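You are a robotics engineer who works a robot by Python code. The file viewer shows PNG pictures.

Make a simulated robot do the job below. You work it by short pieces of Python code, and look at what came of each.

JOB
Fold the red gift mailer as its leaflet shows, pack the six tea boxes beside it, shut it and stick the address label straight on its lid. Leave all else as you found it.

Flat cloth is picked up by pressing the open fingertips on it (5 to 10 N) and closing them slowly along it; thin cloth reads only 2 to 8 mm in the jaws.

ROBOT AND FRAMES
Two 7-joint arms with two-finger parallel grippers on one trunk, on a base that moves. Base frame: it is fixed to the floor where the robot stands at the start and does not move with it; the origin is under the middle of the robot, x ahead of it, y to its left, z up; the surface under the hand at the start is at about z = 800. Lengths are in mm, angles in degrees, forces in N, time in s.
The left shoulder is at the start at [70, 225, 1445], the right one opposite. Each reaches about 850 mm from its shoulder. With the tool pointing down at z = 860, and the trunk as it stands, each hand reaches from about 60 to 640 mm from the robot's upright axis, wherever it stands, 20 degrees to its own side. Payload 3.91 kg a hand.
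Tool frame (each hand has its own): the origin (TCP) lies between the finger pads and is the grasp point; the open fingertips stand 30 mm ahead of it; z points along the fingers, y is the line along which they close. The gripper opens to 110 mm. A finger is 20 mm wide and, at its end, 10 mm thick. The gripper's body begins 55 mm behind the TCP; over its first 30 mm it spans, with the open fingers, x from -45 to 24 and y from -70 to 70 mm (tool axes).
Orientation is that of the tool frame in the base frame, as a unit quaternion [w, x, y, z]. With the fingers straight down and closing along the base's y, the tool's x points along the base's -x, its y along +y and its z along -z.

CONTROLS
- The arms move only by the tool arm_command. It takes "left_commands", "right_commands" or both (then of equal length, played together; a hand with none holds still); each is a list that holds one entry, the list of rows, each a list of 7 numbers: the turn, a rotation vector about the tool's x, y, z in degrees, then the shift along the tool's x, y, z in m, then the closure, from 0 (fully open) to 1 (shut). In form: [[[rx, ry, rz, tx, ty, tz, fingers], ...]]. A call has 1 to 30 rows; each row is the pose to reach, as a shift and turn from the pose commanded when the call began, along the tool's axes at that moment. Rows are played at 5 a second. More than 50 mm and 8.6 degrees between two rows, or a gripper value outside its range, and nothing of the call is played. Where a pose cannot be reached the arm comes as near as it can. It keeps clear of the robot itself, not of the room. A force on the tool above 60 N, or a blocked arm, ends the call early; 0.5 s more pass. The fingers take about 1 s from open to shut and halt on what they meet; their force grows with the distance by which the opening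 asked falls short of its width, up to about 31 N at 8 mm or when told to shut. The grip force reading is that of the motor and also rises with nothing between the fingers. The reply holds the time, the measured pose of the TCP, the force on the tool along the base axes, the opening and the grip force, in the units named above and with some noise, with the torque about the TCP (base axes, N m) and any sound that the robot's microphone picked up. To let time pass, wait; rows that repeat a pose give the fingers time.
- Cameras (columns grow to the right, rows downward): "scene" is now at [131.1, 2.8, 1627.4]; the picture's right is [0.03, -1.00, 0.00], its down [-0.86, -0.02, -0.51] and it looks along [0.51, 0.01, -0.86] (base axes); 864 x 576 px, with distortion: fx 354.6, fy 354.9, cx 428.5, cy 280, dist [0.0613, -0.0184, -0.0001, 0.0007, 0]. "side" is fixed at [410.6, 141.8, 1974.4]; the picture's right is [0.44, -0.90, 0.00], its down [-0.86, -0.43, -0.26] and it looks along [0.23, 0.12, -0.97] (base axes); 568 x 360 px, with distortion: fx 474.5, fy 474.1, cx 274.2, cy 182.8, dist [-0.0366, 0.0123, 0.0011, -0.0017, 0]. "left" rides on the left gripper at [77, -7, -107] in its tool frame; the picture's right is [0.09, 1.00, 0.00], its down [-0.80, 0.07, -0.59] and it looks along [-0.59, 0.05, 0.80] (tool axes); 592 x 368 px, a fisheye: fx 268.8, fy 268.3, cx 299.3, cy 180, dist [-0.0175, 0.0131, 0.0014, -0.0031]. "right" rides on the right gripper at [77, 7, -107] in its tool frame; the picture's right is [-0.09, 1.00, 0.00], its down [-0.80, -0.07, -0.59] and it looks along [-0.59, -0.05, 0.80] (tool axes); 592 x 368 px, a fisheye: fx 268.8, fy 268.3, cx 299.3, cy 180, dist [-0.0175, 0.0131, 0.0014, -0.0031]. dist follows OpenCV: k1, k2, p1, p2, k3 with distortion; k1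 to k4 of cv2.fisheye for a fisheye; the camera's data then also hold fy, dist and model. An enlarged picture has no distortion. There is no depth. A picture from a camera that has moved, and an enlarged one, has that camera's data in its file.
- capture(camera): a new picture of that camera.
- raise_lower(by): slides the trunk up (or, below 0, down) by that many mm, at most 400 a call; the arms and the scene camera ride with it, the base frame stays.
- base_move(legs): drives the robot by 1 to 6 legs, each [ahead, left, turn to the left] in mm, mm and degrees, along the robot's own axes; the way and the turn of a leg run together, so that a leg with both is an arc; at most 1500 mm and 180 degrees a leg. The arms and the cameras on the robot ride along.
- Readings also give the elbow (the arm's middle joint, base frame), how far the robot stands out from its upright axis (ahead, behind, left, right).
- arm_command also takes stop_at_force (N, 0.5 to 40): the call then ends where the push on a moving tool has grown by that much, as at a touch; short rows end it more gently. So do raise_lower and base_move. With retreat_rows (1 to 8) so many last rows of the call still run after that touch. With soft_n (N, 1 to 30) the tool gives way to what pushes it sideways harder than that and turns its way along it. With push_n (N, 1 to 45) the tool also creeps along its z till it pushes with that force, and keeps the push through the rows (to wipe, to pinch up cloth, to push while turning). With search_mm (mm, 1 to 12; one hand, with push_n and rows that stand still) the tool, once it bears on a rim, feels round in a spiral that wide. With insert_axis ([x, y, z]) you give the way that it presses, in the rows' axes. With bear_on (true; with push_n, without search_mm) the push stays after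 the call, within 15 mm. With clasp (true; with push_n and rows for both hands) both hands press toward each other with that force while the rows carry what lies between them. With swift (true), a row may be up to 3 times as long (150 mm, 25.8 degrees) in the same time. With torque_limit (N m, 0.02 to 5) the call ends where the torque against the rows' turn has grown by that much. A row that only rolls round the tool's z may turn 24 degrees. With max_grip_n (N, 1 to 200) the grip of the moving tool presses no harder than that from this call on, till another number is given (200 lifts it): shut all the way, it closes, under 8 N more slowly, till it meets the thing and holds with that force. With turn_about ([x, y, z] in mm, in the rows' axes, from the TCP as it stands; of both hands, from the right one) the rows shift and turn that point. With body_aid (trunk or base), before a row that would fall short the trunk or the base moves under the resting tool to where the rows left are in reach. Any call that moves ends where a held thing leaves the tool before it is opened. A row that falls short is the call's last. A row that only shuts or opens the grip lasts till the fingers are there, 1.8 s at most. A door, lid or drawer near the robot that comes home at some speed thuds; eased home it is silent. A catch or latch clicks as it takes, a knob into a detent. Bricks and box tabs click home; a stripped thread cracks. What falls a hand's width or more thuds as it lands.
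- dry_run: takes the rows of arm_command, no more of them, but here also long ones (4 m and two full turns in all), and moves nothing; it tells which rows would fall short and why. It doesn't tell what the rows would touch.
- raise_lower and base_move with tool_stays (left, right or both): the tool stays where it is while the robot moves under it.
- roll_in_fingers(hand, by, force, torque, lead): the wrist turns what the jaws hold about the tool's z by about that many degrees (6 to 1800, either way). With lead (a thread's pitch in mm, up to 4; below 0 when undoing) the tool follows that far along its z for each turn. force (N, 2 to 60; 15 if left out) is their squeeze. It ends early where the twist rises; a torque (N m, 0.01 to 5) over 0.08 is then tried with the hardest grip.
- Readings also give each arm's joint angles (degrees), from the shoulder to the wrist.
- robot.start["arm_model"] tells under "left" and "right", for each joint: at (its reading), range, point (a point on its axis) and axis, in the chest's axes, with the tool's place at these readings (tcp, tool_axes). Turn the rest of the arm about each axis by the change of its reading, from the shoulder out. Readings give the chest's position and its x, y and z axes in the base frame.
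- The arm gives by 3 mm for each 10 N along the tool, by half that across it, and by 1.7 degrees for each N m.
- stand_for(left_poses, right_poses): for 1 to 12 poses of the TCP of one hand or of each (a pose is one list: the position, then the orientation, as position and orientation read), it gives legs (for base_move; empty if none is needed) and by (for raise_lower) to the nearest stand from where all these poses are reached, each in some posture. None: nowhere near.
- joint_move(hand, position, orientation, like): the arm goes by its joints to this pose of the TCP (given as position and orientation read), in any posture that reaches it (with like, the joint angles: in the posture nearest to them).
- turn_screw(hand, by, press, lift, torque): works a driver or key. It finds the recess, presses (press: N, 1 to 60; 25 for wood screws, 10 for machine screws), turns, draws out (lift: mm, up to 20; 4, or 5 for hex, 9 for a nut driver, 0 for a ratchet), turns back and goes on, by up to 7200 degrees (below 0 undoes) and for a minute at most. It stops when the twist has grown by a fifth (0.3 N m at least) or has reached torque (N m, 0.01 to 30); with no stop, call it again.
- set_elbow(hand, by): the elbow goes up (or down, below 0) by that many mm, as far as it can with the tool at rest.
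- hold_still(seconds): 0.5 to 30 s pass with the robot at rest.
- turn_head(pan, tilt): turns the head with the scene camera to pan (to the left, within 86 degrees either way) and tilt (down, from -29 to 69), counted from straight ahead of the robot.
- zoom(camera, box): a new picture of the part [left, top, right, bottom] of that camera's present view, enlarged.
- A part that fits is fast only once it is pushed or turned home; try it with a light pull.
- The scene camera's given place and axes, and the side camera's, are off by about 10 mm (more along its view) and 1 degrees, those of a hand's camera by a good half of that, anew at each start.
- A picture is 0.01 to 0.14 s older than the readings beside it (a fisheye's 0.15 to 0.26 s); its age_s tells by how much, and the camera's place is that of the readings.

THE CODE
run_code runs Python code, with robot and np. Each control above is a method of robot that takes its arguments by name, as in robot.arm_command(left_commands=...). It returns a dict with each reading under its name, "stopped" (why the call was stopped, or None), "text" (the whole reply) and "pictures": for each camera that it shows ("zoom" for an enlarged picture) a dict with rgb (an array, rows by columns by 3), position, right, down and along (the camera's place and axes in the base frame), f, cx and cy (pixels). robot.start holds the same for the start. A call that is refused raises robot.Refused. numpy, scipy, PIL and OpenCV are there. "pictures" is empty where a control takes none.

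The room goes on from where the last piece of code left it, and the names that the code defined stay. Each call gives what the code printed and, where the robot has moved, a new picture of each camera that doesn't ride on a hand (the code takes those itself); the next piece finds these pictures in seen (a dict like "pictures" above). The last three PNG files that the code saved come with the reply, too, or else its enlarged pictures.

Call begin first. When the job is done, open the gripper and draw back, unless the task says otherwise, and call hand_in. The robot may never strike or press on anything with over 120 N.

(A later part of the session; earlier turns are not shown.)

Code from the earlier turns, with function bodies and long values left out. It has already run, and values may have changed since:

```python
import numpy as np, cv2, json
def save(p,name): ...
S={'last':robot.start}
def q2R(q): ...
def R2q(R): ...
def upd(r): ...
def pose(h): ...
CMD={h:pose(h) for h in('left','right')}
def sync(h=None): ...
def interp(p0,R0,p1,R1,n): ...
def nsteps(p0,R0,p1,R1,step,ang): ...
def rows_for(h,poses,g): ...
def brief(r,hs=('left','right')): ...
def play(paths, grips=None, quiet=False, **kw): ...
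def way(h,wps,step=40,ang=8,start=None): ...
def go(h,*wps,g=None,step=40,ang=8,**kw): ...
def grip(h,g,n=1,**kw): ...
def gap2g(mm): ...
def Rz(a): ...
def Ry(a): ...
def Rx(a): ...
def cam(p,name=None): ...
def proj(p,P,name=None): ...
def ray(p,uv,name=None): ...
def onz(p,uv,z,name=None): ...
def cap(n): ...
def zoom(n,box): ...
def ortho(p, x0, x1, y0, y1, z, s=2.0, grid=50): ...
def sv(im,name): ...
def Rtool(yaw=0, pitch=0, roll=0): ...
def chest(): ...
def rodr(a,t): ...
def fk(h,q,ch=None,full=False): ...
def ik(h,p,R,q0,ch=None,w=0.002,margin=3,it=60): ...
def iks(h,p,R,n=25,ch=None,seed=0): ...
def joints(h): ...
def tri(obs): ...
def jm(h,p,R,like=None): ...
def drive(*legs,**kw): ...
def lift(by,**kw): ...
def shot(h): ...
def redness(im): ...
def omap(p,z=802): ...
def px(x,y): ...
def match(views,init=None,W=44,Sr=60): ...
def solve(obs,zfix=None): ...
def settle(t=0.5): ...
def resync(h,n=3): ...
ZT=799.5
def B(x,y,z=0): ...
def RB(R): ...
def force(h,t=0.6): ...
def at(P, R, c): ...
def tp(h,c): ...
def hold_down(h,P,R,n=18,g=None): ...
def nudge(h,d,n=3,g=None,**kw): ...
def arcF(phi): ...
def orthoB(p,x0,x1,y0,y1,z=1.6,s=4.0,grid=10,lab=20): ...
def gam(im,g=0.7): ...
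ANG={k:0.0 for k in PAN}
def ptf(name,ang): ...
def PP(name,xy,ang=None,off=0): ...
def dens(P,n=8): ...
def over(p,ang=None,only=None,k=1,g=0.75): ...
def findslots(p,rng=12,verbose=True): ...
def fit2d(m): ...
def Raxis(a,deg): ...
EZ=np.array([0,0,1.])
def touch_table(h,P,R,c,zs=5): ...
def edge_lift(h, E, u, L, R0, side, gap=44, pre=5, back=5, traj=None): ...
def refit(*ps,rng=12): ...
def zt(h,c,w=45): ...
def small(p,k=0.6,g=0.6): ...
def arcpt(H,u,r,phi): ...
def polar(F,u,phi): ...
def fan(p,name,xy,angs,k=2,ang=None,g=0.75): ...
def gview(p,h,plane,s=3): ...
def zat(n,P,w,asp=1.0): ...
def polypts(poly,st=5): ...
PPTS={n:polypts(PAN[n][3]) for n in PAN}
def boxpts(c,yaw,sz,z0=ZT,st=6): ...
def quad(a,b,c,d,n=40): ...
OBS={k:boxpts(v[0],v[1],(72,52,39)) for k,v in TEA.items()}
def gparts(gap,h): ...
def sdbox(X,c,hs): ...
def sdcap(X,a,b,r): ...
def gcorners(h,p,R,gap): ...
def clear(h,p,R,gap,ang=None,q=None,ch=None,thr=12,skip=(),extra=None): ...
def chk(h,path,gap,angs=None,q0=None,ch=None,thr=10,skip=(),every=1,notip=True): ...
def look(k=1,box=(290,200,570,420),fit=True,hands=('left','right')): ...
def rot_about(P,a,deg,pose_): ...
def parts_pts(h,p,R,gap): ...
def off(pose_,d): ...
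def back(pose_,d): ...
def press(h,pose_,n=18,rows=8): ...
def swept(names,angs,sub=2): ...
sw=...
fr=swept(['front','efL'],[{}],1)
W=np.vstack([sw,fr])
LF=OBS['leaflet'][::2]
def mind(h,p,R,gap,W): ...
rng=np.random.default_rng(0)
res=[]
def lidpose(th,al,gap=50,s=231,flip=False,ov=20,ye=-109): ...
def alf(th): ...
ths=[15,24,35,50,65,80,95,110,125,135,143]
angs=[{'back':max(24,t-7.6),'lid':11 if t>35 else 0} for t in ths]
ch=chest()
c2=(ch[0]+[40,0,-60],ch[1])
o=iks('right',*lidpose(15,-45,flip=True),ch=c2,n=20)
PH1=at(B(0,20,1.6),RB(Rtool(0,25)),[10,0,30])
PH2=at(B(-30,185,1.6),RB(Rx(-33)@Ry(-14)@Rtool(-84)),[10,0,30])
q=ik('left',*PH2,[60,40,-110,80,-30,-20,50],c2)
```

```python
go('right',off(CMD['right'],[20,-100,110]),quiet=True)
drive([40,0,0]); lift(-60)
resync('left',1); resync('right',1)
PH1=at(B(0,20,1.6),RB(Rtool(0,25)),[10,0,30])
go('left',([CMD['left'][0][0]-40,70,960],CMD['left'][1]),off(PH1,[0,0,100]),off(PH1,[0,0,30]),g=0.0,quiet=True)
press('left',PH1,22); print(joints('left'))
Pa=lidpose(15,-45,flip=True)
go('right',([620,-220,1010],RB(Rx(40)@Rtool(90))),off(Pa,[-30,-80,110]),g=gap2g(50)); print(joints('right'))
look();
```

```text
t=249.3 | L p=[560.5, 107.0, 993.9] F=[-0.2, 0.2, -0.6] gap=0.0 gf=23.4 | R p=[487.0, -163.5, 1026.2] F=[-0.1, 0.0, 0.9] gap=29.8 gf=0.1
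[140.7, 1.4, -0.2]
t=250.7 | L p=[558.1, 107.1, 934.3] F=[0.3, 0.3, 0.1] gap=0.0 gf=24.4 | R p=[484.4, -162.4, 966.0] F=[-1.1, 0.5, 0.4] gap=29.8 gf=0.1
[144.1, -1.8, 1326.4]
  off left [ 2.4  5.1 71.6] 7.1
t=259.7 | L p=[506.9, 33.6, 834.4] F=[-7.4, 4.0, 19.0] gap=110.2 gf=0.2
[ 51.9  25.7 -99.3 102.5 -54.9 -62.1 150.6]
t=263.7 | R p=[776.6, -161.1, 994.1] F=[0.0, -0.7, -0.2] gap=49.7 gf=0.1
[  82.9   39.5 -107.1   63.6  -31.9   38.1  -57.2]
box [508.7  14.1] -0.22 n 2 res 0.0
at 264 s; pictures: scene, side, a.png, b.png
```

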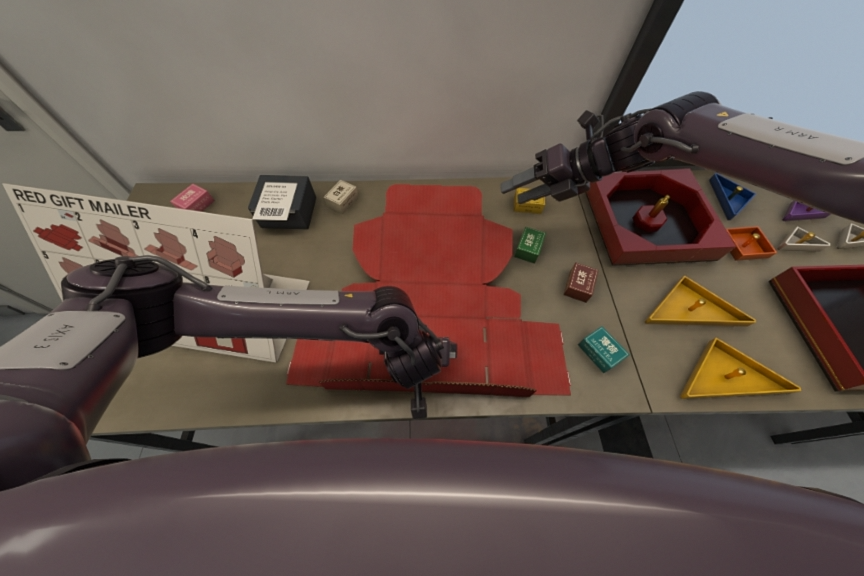

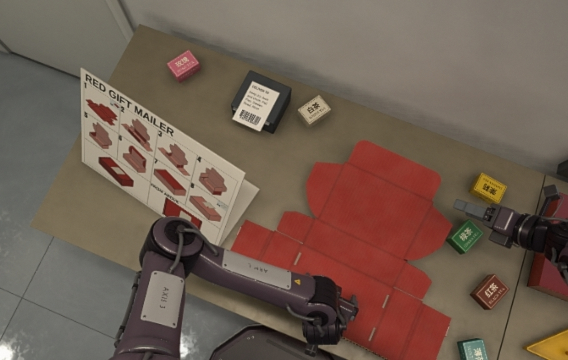

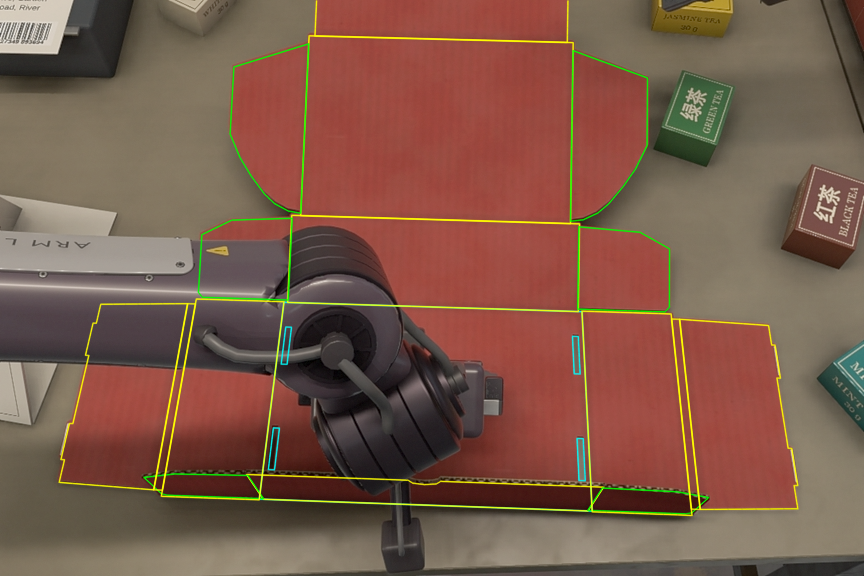

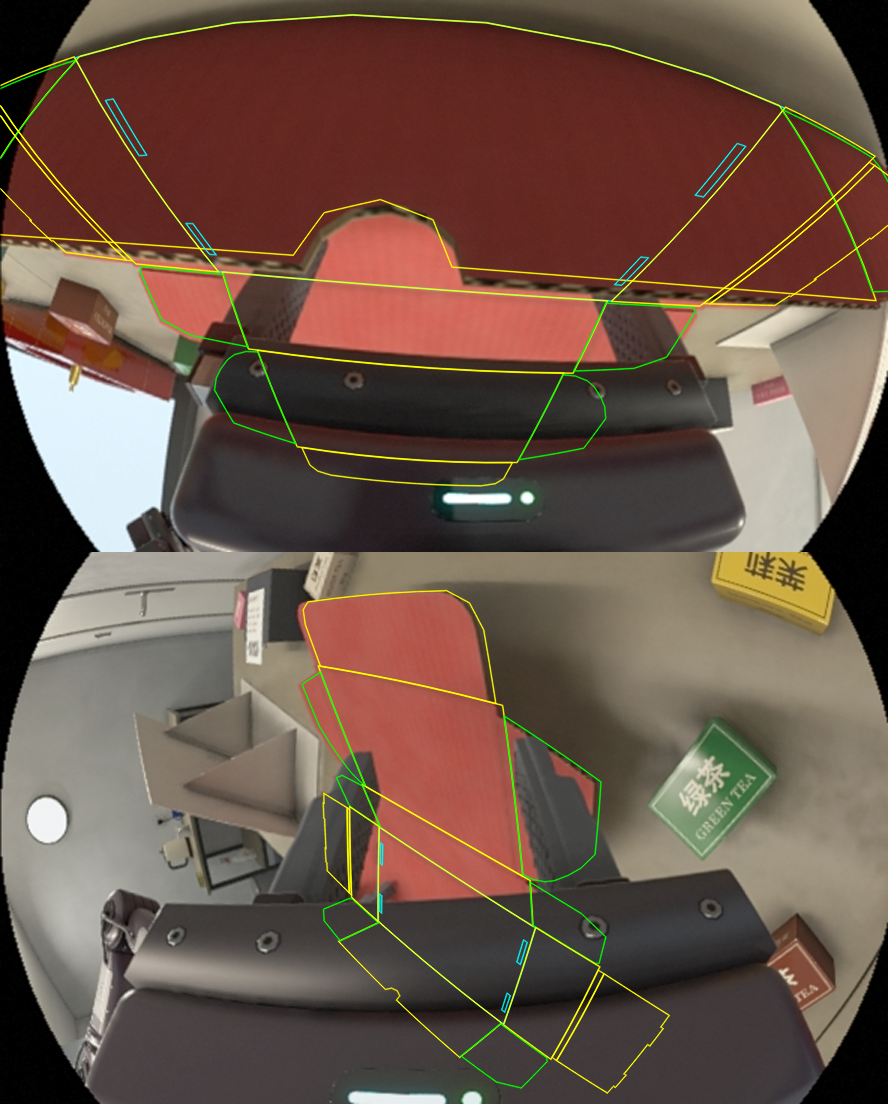

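```python
import inspect
_play=play
def play(paths,grips=None,quiet=False,**kw):
    r=_play(paths,grips,quiet,**kw)
    if quiet and not r['stopped']:
        for l in r['text'].split('\n'):
            if any(w in l.lower() for w in('sound','heard','click','short','thud','micro')): print('   >> '+l)
    return r
ANG['back']=25
Pa=lidpose(21.5,-45,flip=True)
print(clear('right',*back(Pa,50),50)); print(clear('right',*Pa,50))
go('right',back(Pa,60),quiet=True); go('right',Pa,step=10)
ims=[small(cap('right'),1,0.75)]
for th in [28,36,45,55,65,75,85,94]:
    go('right',lidpose(th,alf(th),flip=True),step=15,ang=5,quiet=True); F=force('right'); r=S['last']
    print(th,F,r['right_position'],'L',r['left_position'],r['left_ft_force'])
    if th in(45,75,94): ims.append(small(cap('right'),1,0.75))
sv(np.vstack([np.hstack(ims[:2]),np.hstack(ims[2:])]),'b.png')
sv(over(zoom('scene',[270,150,590,420]),{'back':87,'lid':10}),'a.png')
```

```text
[(9.1, 'tip+', 'wR')]
[(3.7, 'fing+', 'wR'), (6.1, 'tip-', 'flap'), (6.6, 'tip-', 'lid'), (7.5, 'tip+', 'wR'), (7.6, 'fing+', 'lid'), (8.1, 'tip+', 'lid'), (11.4, 'fing+', 'flap'), (11.4, 'tip+', 'flap')]
t=266.8 | R p=[796.6, -83.8, 907.7] F=[0.3, 1.2, -1.8] gap=49.7 gf=0.1
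28 [ 0.1  0.3 -0.2] [782.4, -86.5, 930.8] L [507.7, 34.7, 833.9] [-7.7, 2.3, 21.2]
36 [ 0.7 -0.6 -0.3] [761.1, -89.9, 957.6] L [507.8, 34.7, 833.9] [-6.5, 3.2, 21.8]
45 [-0.7 -0.9 -0.3] [734.0, -92.0, 981.7] L [507.8, 34.6, 833.9] [-6.6, 3.4, 22.3]
55 [ 0.7 -0.1  0.2] [700.6, -94.4, 1004.0] L [507.9, 34.6, 833.9] [-6.6, 4.0, 21.8]
65 [ 0.6 -0.6 -1.4] [664.3, -97.8, 1022.2] L [507.9, 34.6, 833.9] [-6.7, 2.4, 22.3]
75 [ 0.9 -1.3 -0.7] [624.8, -100.2, 1030.6] L [507.9, 34.6, 833.9] [-7.1, 4.0, 21.1]
85 [ 0.4 -1.5 -0.3] [584.7, -104.2, 1033.0] L [508.0, 34.6, 833.9] [-7.8, 3.2, 21.9]
94 [ 1.5 -1.   0.1] [548.6, -106.3, 1030.5] L [508.0, 34.6, 833.9] [-6.0, 3.5, 21.3]
at 281 s; pictures: scene, side, b.png, a.png
```

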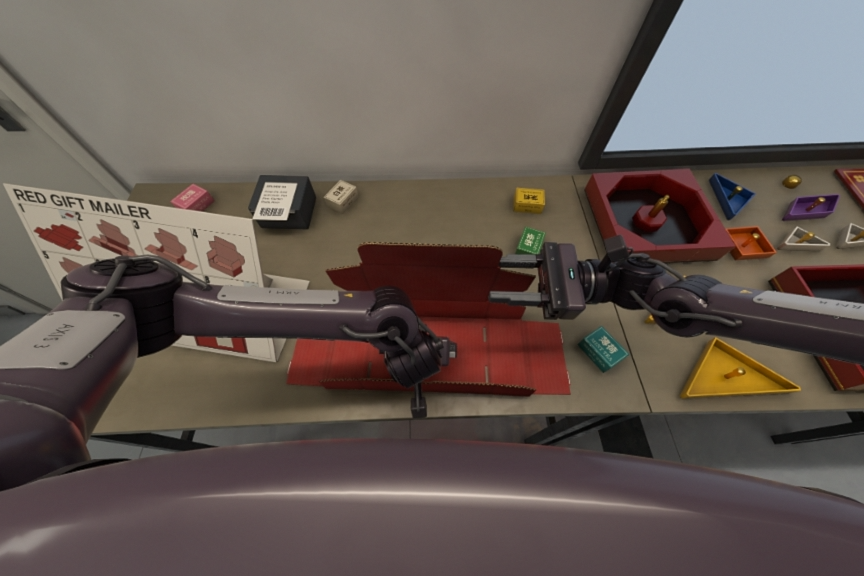

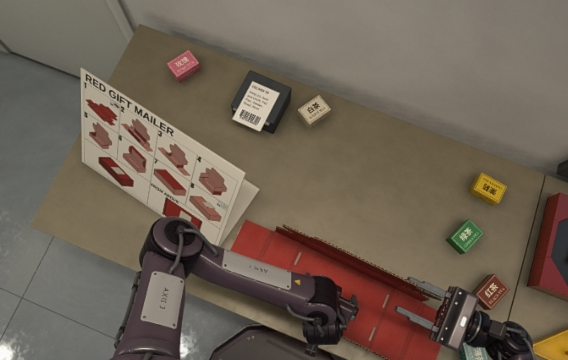

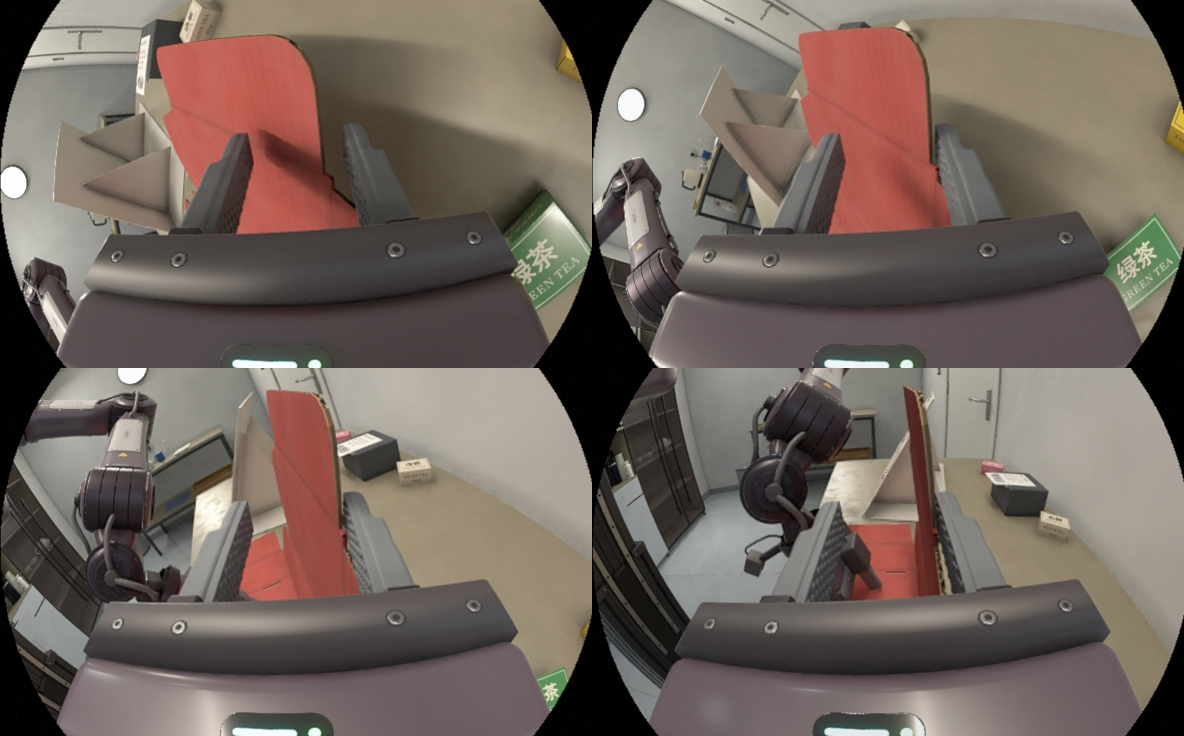

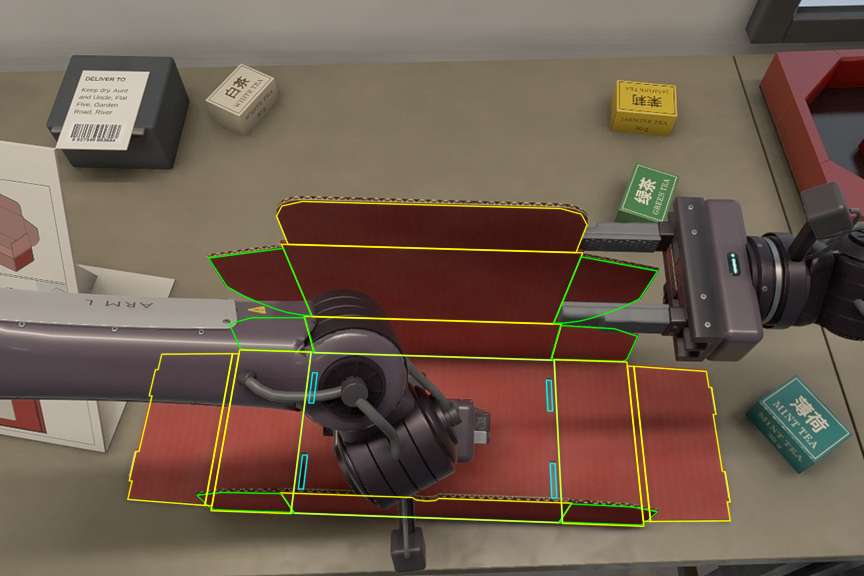

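```python
play({'right':[lidpose(t,alf(t),flip=True) for t in (90,85,80,75,70,65,60,55,52,52)]})
ANG['back']=53
sync('left')
PH2=at(B(-32,187,1.6),RB(Rx(-34)@Ry(-14)@Rtool(-84)),[10,0,30])
path=way('left',[off(CMD['left'],[0,0,40]),(np.array([480,110,920.]),RB(Rx(-15)@Ry(-15)@Rtool(-45))),off(PH2,[0,0,70]),off(PH2,[0,0,25])])
chk('left',path,60,thr=20,every=2)
def lidpose2(th,al,thr_,gap=40,ov=14,s=231,ye=-109):
    p,R=lidpose(thr_,al,gap,s,True,ov,ye); c=np.array([0,gap/2,30.])
    p2,R2=lidpose(th,al,gap,s,True,ov,ye)
    return at(p2+R2@c,R,c)
ths=[100,110,120,130,136,143]
angs=[{'back':t-7,'lid':10} for t in ths]
chk('right',[lidpose2(t,np.interp(t,[100,143],[8,30]),np.interp(t,[100,143],[100,112])) for t in ths],40,angs,q0=[76,58,-129,98,31,54,-118],thr=12)
```

```text
t=283.3 | R p=[711.2, -94.7, 998.9] F=[1.9, -0.2, -0.5] gap=49.7 gf=0.0
0 [508.  34. 874.] e0 [ 50.  26. -90. 106. -70. -64. 158.] []
2 [499.  60. 889.] e0 [ 56.  37. -96. 116. -58. -55. 139.] []
4 [489.  85. 905.] e0 [  62.   46. -100.  123.  -50.  -46.  119.] []
6 [480. 110. 920.] e0 [  66.   55. -102.  127.  -47.  -36.  101.] []
8 [476. 150. 912.] e0 [  64.   70. -107.  128.  -29.  -26.   68.] []
10 [473. 190. 905.] e0 [  63.   79. -110.  124.  -21.  -10.   43.] []
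12 [471. 209. 879.] e0 [  61.   79. -112.  118.  -16.   -2.   32.] [(10.3, 'fing-', 'efL')]
13 [471. 209. 856.] e0 [  59.   76. -113.  114.  -13.   -1.   31.] [(-3.9, 'fing-', 'efL')]
0 [ 534. -113. 1025.] e0 [  79.   57. -133.   96.   30.   59. -124.] [(6.0, 'fing+', 'wR'), (9.0, 'bump', 'wR'), (11.0, 'body', 'wR')]
1 [ 498. -115. 1015.] e0 [  83.   57. -140.  100.   27.   60. -132.] [(6.2, 'fing+', 'wR'), (8.9, 'bump', 'wR'), (10.7, 'body', 'wR')]
2 [ 464. -115.  998.] e0 [  85.   56. -144.  102.   21.   61. -142.] [(6.3, 'fing+', 'wR'), (8.2, 'bump', 'wR'), (9.9, 'body', 'wR')]
3 [ 434. -116.  976.] e0 [  84.   55. -144.  102.   11.   61. -154.] [(6.5, 'fing+', 'wR'), (7.0, 'bump', 'wR'), (8.8, 'body', 'wR'), (12.0, 'fing+', 'lid')]
4 [ 418. -116.  960.] e0 [  83.   53. -144.  102.    7.   61. -161.] [(5.8, 'bump', 'wR'), (6.7, 'fing+', 'wR'), (8.1, 'body', 'wR'), (11.5, 'fing+', 'lid')]
5 [ 402. -116.  939.] e0 [  81.   51. -144.  101.    3.   60. -167.] [(4.1, 'bump', 'wR'), (6.9, 'fing+', 'wR'), (7.3, 'body', 'wR'), (10.7, 'fing+', 'lid')]
at 283 s; pictures: scene, side
```

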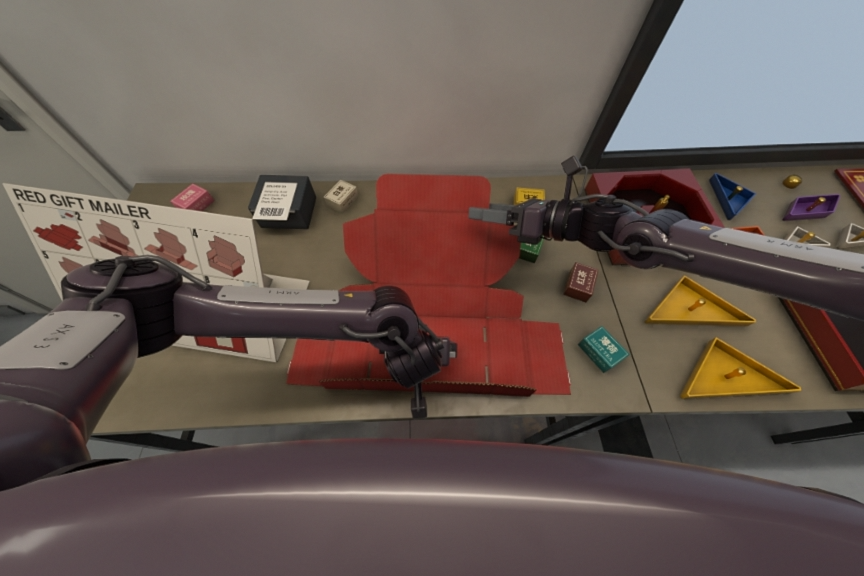

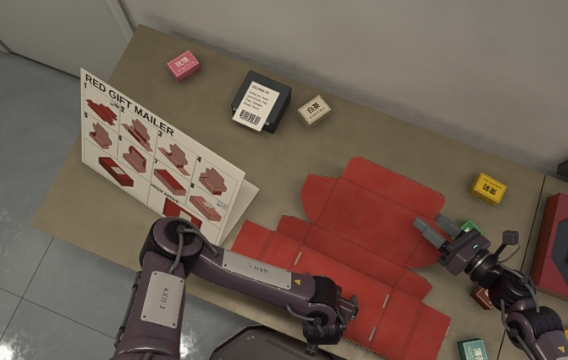

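```python
def press(h,pose_,n=18,rows=8):
    go(h,off(pose_,[0,0,14]),quiet=True); go(h,off(pose_,[0,0,3]),quiet=True,step=6)
    axis=(CMD[h][1].T@[0,0,-1.]).tolist()
    return play({h:[CMD[h]]*rows},push_n=n,bear_on=True,insert_axis=axis)
go('left',off(CMD['left'],[0,0,40]),quiet=True); grip('left',1.0,1,quiet=True)
go('left',(np.array([480,110,920.]),RB(Rx(-15)@Ry(-15)@Rtool(-45))),off(PH2,[0,0,70]),off(PH2,[0,0,25]))
resync('left',1)
r=press('left',PH2,28); print(tp('left',[10,0,30]),B(-32,187,1.6))
look();
```

```text
t=289.1 | L p=[472.9, 208.8, 847.3] F=[-0.5, 0.0, 0.3] gap=0.0 gf=23.9
t=292.9 | L p=[471.4, 210.2, 832.0] F=[-5.0, 4.7, 27.7] gap=0.0 gf=23.1
[477.8 201.8 802.2] [477.4 201.3 801.1]
box [509.5  15.5] 0.27 n 4 res 0.4
at 293 s; pictures: scene, side, a.png, b.png
```

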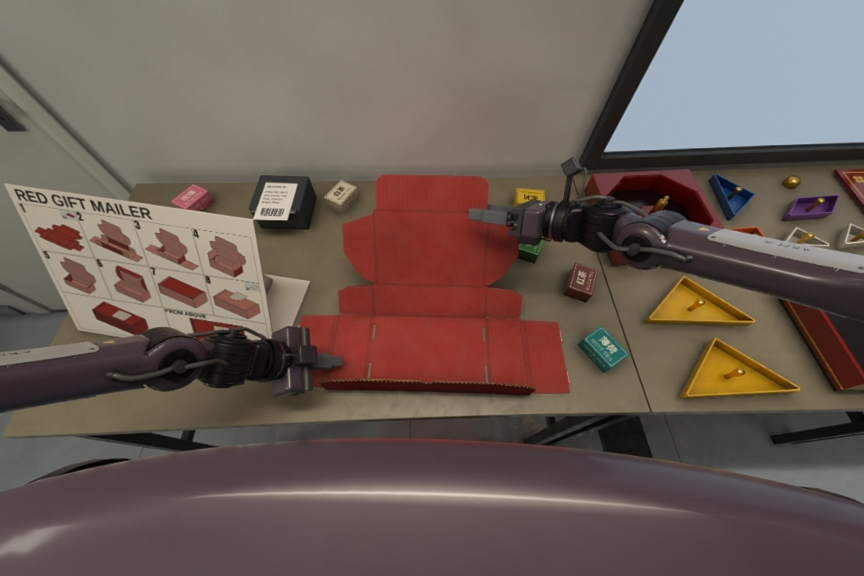

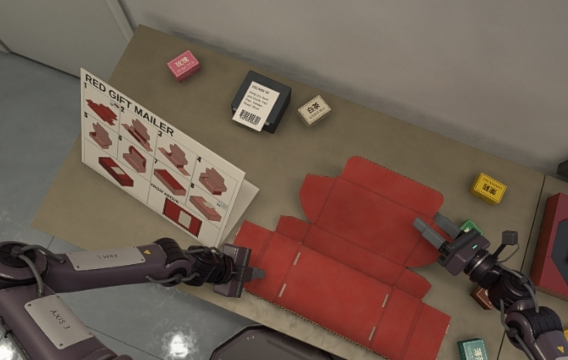

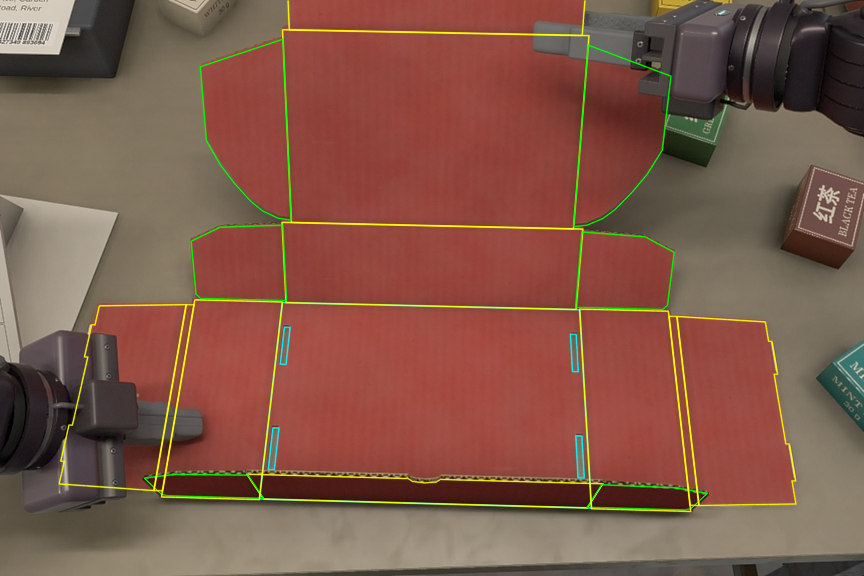

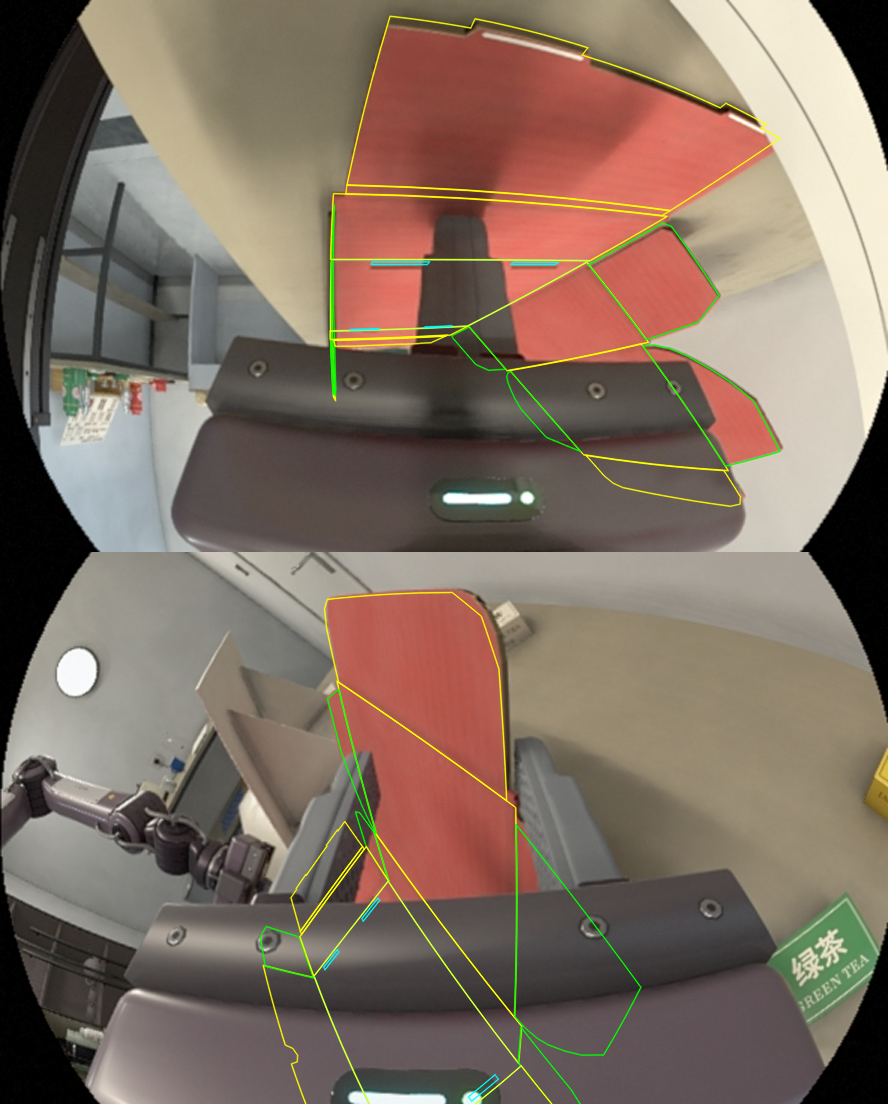

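```python
play({'right':[lidpose(t,alf(t),flip=True) for t in (56,60,64,68,72,76,80,84,88,92,96)]})
def lp2(t): return lidpose2(t,np.interp(t,[100,143],[8,27]),np.interp(t,[100,143],[100,112]))
for t in [100,108,116,124,131,137]:
    go('right',lp2(t),g=gap2g(40),step=12,ang=5,quiet=True); F=force('right'); r=S['last']
    print(t,F,r['right_position'],'L',r['left_position'],r['left_ft_force'])
a={'back':130,'lid':10}
sv(over(zoom('scene',[270,200,590,440]),a),'a.png'); sv(np.vstack([over(cap(h),a,k=1.5) for h in('left','right')]),'b.png')
```

```text
t=295.5 | R p=[542.6, -105.5, 1026.4] F=[0.5, -1.1, 0.3] gap=49.8 gf=0.6
100 [ 0.7  0.7 -0.8] [536.5, -112.8, 1025.7] L [471.5, 210.2, 832.0] [-5.3, 4.8, 26.4]
108 [ 0.4 -0.2  0.4] [506.8, -113.3, 1017.6] L [471.5, 210.1, 832.0] [-5.6, 5.7, 26.3]
116 [ 0.9 -0.5 -0.3] [480.4, -115.1, 1005.6] L [471.5, 210.1, 832.0] [-4.9, 4.3, 26.9]
124 [ 0.1  0.7 -0.2] [453.9, -116.4, 989.2] L [471.5, 210.1, 832.0] [-5.3, 5.0, 27.1]
131 [ 1.4 -0.3  0. ] [433.4, -116.8, 973.3] L [471.6, 210.1, 832.0] [-5.0, 5.0, 27.4]
137 [1.3 1.  0.8] [416.4, -115.8, 957.5] L [471.6, 210.1, 832.0] [-4.2, 4.6, 26.3]
at 305 s; pictures: scene, side, a.png, b.png
```

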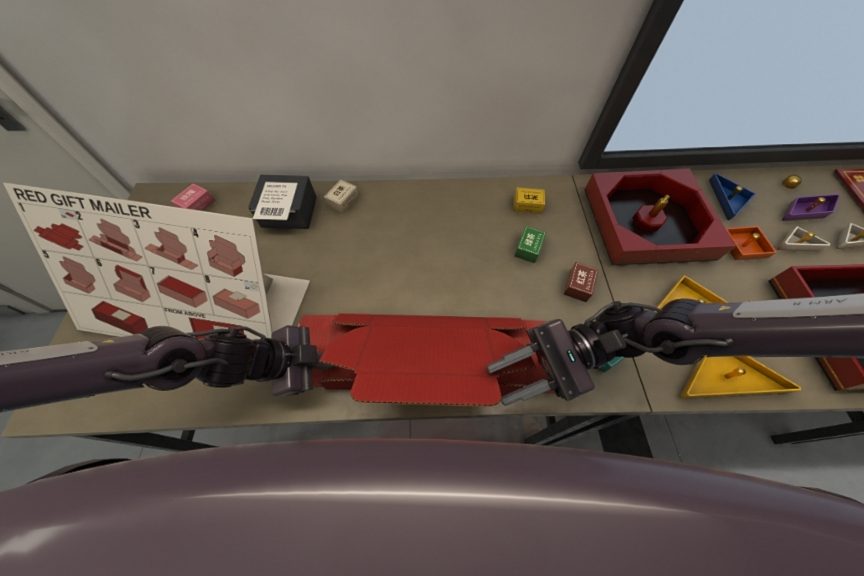

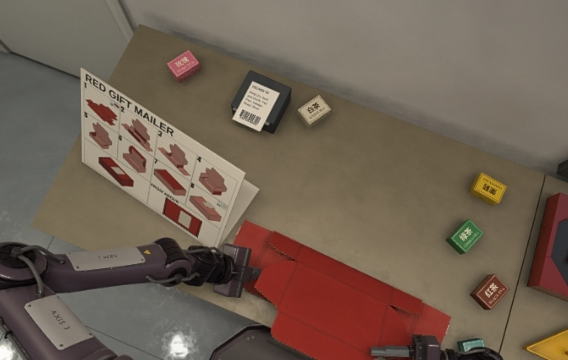

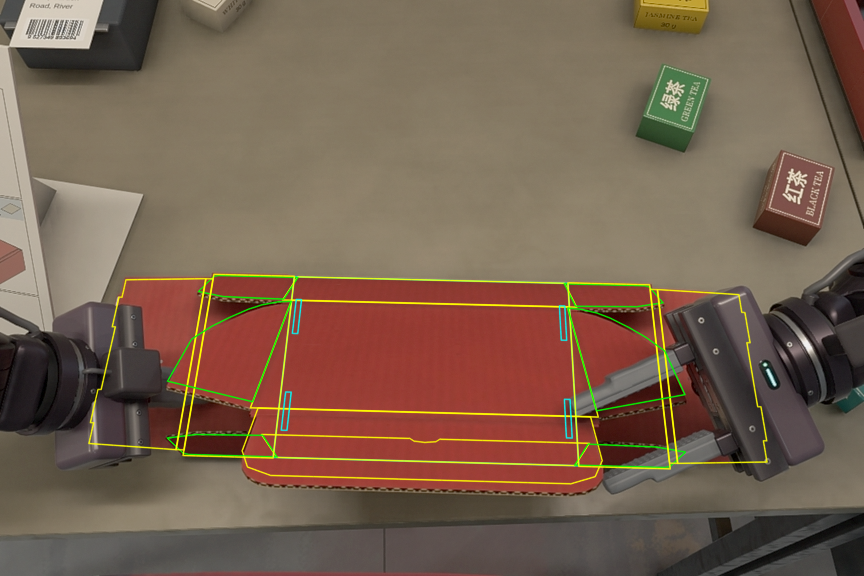

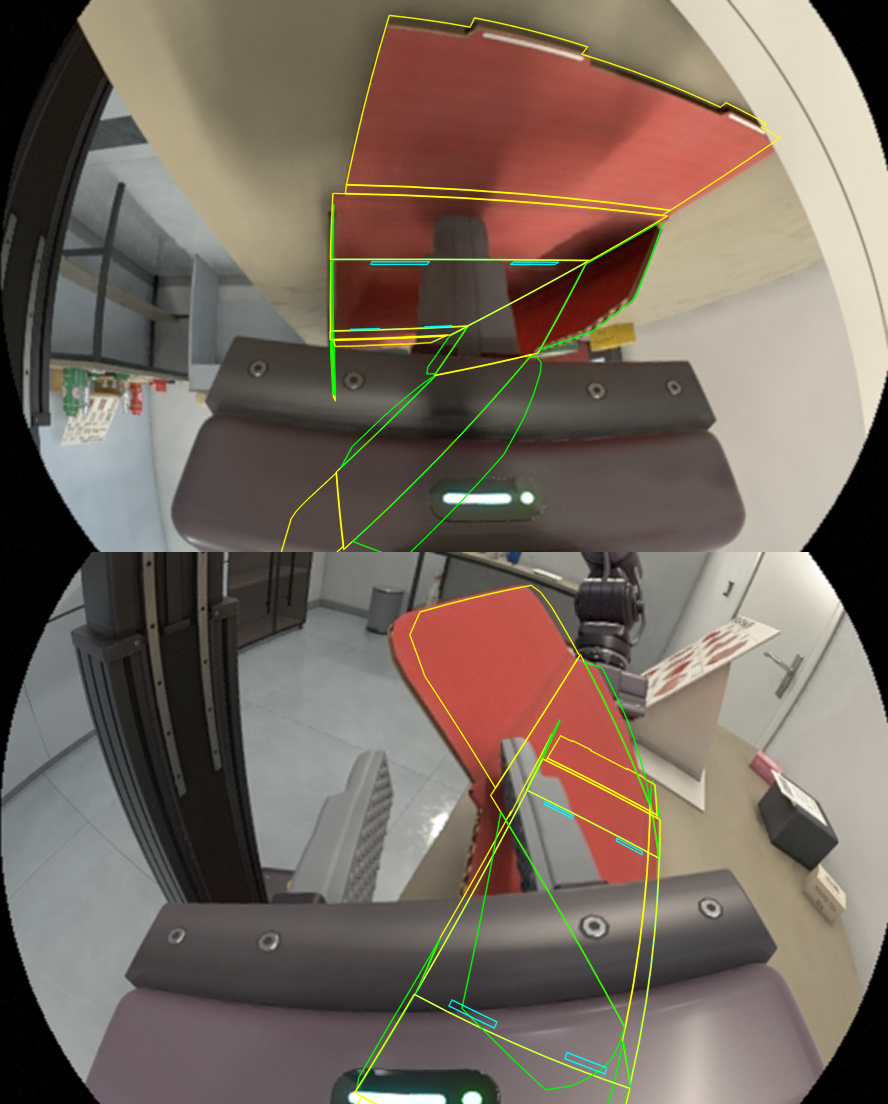

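```python
go('right',lp2(140),quiet=True); print(force('right',1.0))
play({'right':[lp2(t) for t in (136,131,126,121,116,111,106,101)]+[lidpose2(t,8,t) for t in (96,92,88,85,85)]})
ANG['back']=90; ANG['lid']=2
go('right',off(CMD['right'],[0,-60,10]),step=15)
sv(over(zoom('scene',[270,150,590,420])),'a.png'); sv(np.vstack([over(cap(h),k=1.5) for h in('left','right')]),'b.png')
```

```text
[1.4 0.4 0.6]
t=309.4 | R p=[595.3, -113.5, 1033.2] F=[0.7, -0.7, -0.1] gap=39.9 gf=0.0
t=310.7 | R p=[595.2, -173.9, 1042.8] F=[0.0, -0.9, -0.3] gap=39.9 gf=0.1
at 311 s; pictures: scene, side, a.png, b.png
```

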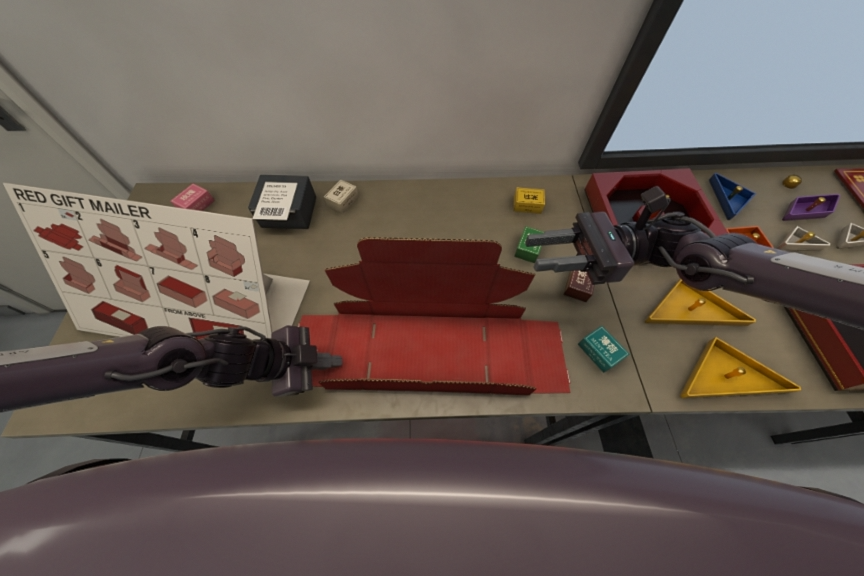

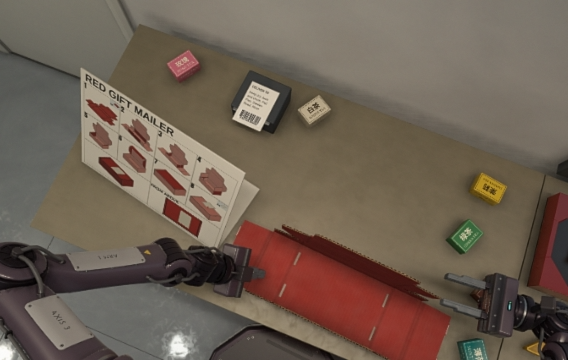

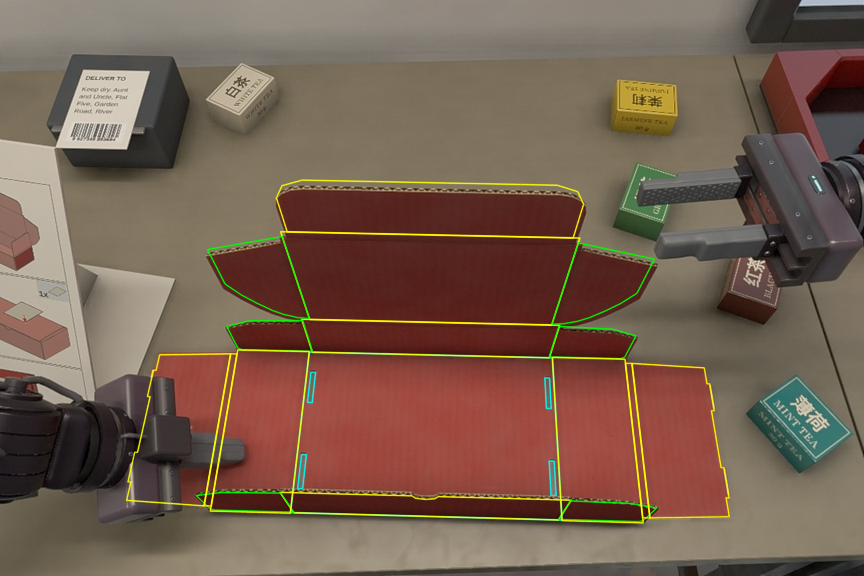

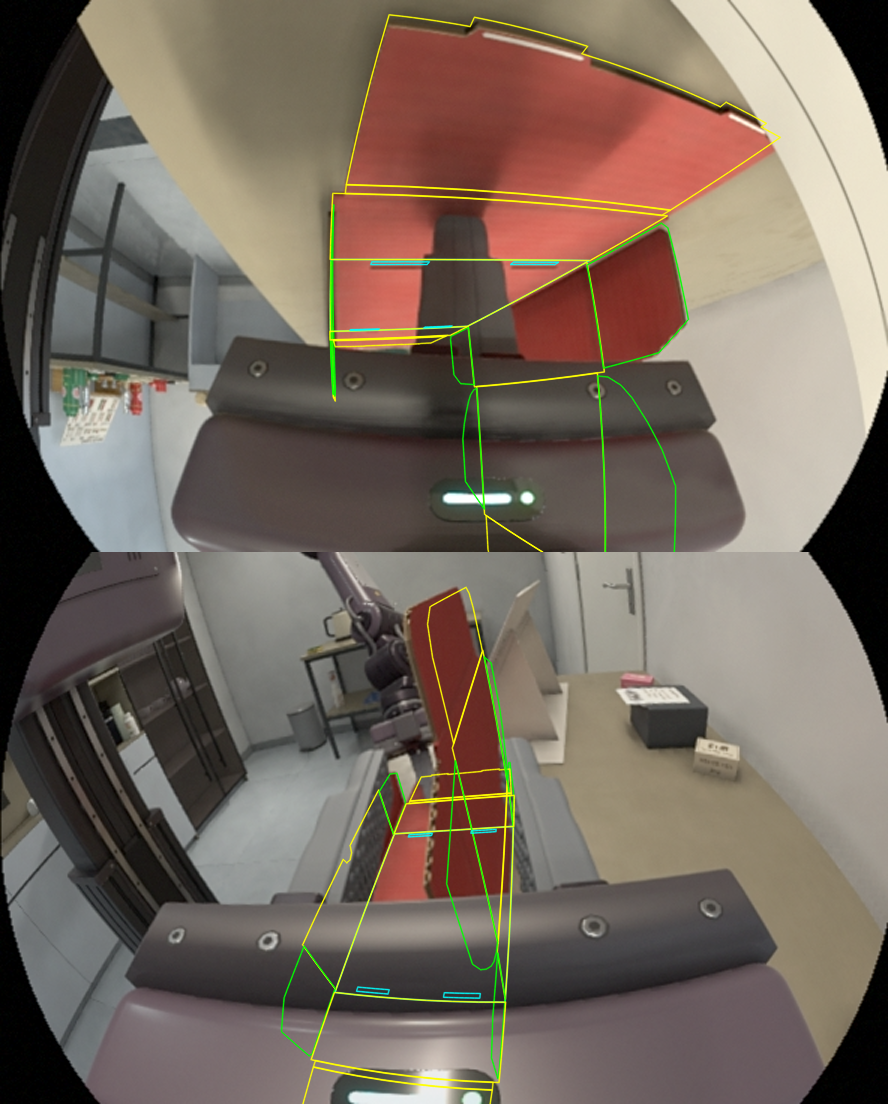

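```python
ANG.update(back=90.5,lid=3)
def lean_R(az,lam,yaw):
    # wrist leans by lam toward horizontal direction az (deg, box frame); yaw as in Rtool
    l=np.array([np.cos(np.radians(az)),np.sin(np.radians(az)),0]); return Raxis(np.cross(EZ,l),lam)@Rtool(yaw)
TIPC=np.array([(i*10,j*10,30) for i in(-1,1) for j in(-1,1)],float)
def earpose(sx,sy,e,az,lam,yaw,r=60,z=12):
    t=np.radians(e); d=np.array([-sx*np.sin(t),sy*np.cos(t),0]); n=np.array([sx*np.cos(t),sy*np.sin(t),0])
    Hh=np.array([sx*80,sy*119.5,0]); R=lean_R(az,lam,yaw); C=TIPC@R.T
    k=np.argsort(C@n)[:2]; w=np.exp(-(C@n-(C@n).min())/1.5); cc=(C*w[:,None]).sum(0)/w.sum()
    p=Hh+d*(r-cc@d)+n*(0.8-(C@n).min())+EZ*(z-C[:,2].min())
    return (B(*p),RB(R))
es=[-12,0,15,30,45,60,75,90,105,120,136]
def ebR(e,**k): return earpose(1,-1,e,np.interp(e,[0,45,90,136],[-65,-85,-110,-140]),np.interp(e,[0,45,90,136],[45,45,35,22]),np.interp(e,[0,60,100,136],[90,90,60,35]),**k)
chk('right',[ebR(e) for e in es],0,[{'ebR':max(0,e)} for e in es],q0=[60,40,-110,80,-20,10,40],thr=12)
def efR(e,**k): return earpose(-1,-1,e,np.interp(e,[0,90,136],[-150,-95,-65]),np.interp(e,[0,90,136],[20,22,22]),np.interp(e,[0,136],[50,90]),**k)
chk('right',[efR(e) for e in es],0,[{'efR':max(0,e),'ebR':92} for e in es],q0=[60,40,-110,80,-20,10,40],thr=12)
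```

```text
0 [ 623. -173.  842.] e0 [  72.   30. -119.   53.  -43.   53.   34.] [(8.3, 'cam', 'black')]
1 [ 611. -177.  842.] e0 [  72.   33. -118.   57.  -43.   51.   33.] [(6.5, 'fing+', 'ebR'), (8.3, 'cam', 'black')]
2 [ 592. -186.  842.] e0 [  69.   41. -114.   67.  -40.   43.   33.] [(8.3, 'fing+', 'ebR')]
3 [ 575. -183.  841.] e0 [  67.   48. -111.   76.  -35.   36.   32.] [(7.5, 'cam', 'mint'), (11.1, 'fing+', 'ebR')]
4 [ 560. -175.  840.] e0 [  64.   53. -109.   84.  -29.   30.   32.] [(3.6, 'cam', 'mint')]
5 [ 548. -162.  841.] e0 [  62.   56. -108.   93.  -25.   18.   32.] [(11.0, 'cam', 'mint')]
6 [ 537. -148.  841.] e0 [  59.   58. -106.   99.  -23.    6.   43.] []
7 [ 530. -132.  842.] e0 [  57.   58. -105.  104.  -21.   -6.   53.] []
8 [ 528. -115.  843.] e0 [  56.   55. -103.  108.  -23.  -18.   65.] []
9 [529. -98. 843.] e0 [  55.   50. -101.  108.  -28.  -29.   79.] [(11.9, 'fing+', 'ebR')]
10 [536. -80. 843.] e0 [ 55.  43. -97. 106. -38. -36.  97.] [(10.1, 'fing+', 'ebR')]
0 [ 395. -169.  844.] e0 [  50.   66. -115.  128.  -11.  -47.   61.] []
1 [ 407. -170.  844.] e0 [  51.   66. -113.  127.  -15.  -46.   64.] [(5.1, 'fing-', 'efR')]
2 [ 424. -171.  844.] e0 [  54.   66. -112.  124.  -19.  -39.   62.] [(6.2, 'fing-', 'efR')]
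3 [ 439. -167.  844.] e0 [  56.   65. -111.  122.  -24.  -33.   61.] [(7.5, 'fing-', 'efR')]
4 [ 454. -160.  843.] e0 [  58.   63. -109.  119.  -28.  -28.   60.] [(8.9, 'fing-', 'efR')]
5 [ 467. -151.  843.] e0 [  60.   60. -108.  115.  -32.  -22.   59.] [(10.2, 'fing-', 'efR')]
6 [ 485. -141.  843.] e0 [  62.   56. -107.  111.  -36.  -17.   58.] [(10.8, 'fing+', 'efR'), (11.6, 'fing-', 'efR')]
7 [ 496. -127.  844.] e0 [  63.   52. -106.  107.  -39.  -12.   57.] [(10.1, 'fing+', 'efR')]
8 [ 497. -111.  844.] e0 [  65.   48. -106.  104.  -43.   -9.   56.] [(2.1, 'fing-', 'ebR'), (9.2, 'fing+', 'efR')]
9 [494. -96. 844.] e0 [  66.   44. -106.  102.  -46.   -6.   55.] [(4.5, 'fing-', 'ebR'), (8.4, 'fing+', 'efR')]
10 [487. -81. 844.] e0 [  67.   40. -107.  100.  -50.   -4.   54.] [(7.6, 'fing+', 'efR'), (11.5, 'fing-', 'ebR')]
at 311 s; pictures: none, as the robot has not moved
```

```python
def ebR(e,**k): return earpose(1,-1,e,np.interp(e,[0,45,90,136],[-65,-88,-110,-140]),np.interp(e,[0,45,90,136],[38,36,30,22]),np.interp(e,[0,60,100,136],[90,90,60,35]),**k)
chk('right',[ebR(e,r=63) for e in es],0,[{'ebR':max(0,e)} for e in es],q0=[60,40,-110,80,-20,10,40],thr=22,skip=('ebR','outR','inR','spR','base'))
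P=ebR(-14,r=63)
path=way('right',[off(CMD['right'],[10,-90,0]),off(back(P,60),[20,-20,110]),off(back(P,60),[10,0,20]),P])
chk('right',path,0,thr=15,every=3)
```

```text
0 [ 623. -173.  843.] e0 [  74.   32. -117.   60.  -46.   42.   35.] []
1 [ 609. -178.  843.] e0 [  73.   35. -117.   64.  -45.   40.   35.] []
2 [ 590. -188.  843.] e0 [  72.   44. -114.   74.  -41.   33.   35.] []
3 [ 572. -184.  842.] e0 [  70.   50. -112.   83.  -36.   25.   35.] []
4 [ 557. -175.  842.] e0 [  68.   54. -112.   90.  -31.   17.   35.] []
5 [ 545. -161.  842.] e0 [  67.   56. -112.   97.  -28.    8.   36.] []
6 [ 534. -147.  842.] e0 [  64.   56. -110.  102.  -26.   -1.   47.] []
7 [ 528. -131.  843.] e0 [  62.   55. -108.  106.  -26.  -10.   58.] [(18.7, 'body', 'wR')]
8 [ 525. -113.  843.] e0 [  60.   53. -107.  108.  -26.  -20.   70.] [(15.1, 'body', 'wR')]
9 [527. -96. 843.] e0 [  59.   48. -105.  108.  -30.  -29.   83.] [(13.9, 'body', 'wR')]
10 [534. -78. 843.] e0 [  58.   42. -101.  106.  -37.  -36.   99.] [(14.7, 'body', 'wR')]
0 [ 599. -202. 1042.] e0 [  64.   61. -105.   79.   13.   79. -111.] []
3 [ 608. -260. 1040.] e0 [  62.   59. -102.   67.   16.   93. -114.] []
6 [ 616. -255. 1034.] e0 [  63.   50. -104.   56.   25.  104. -126.] []
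9 [ 623. -250. 1029.] e0 [  65.   43. -107.   46.   33.  112. -139.] []
12 [ 631. -245. 1023.] e0 [  73.   38. -121.   43.   34.  112. -164.] []
15 [ 638. -240. 1017.] e2 [  75.   34. -125.   40.   52.  112. -169.] []
18 [ 646. -236. 1012.] e4 [  75.   31. -127.   37.   75.  112. -169.] []
21 [ 653. -231. 1006.] e76 [  78.   27. -129.   33.   81.  112. -169.] []
24 [ 661. -226. 1001.] e185 [  82.   28. -128.   37.   81.  112. -169.] []
27 [ 651. -206.  911.] e203 [  67.    8. -133.    8.   81.  112. -169.] []
29 [ 625. -172.  843.] e218 [  62.    4. -144.    5.   81.  103. -169.] []
at 311 s; pictures: none, as the robot has not moved
```

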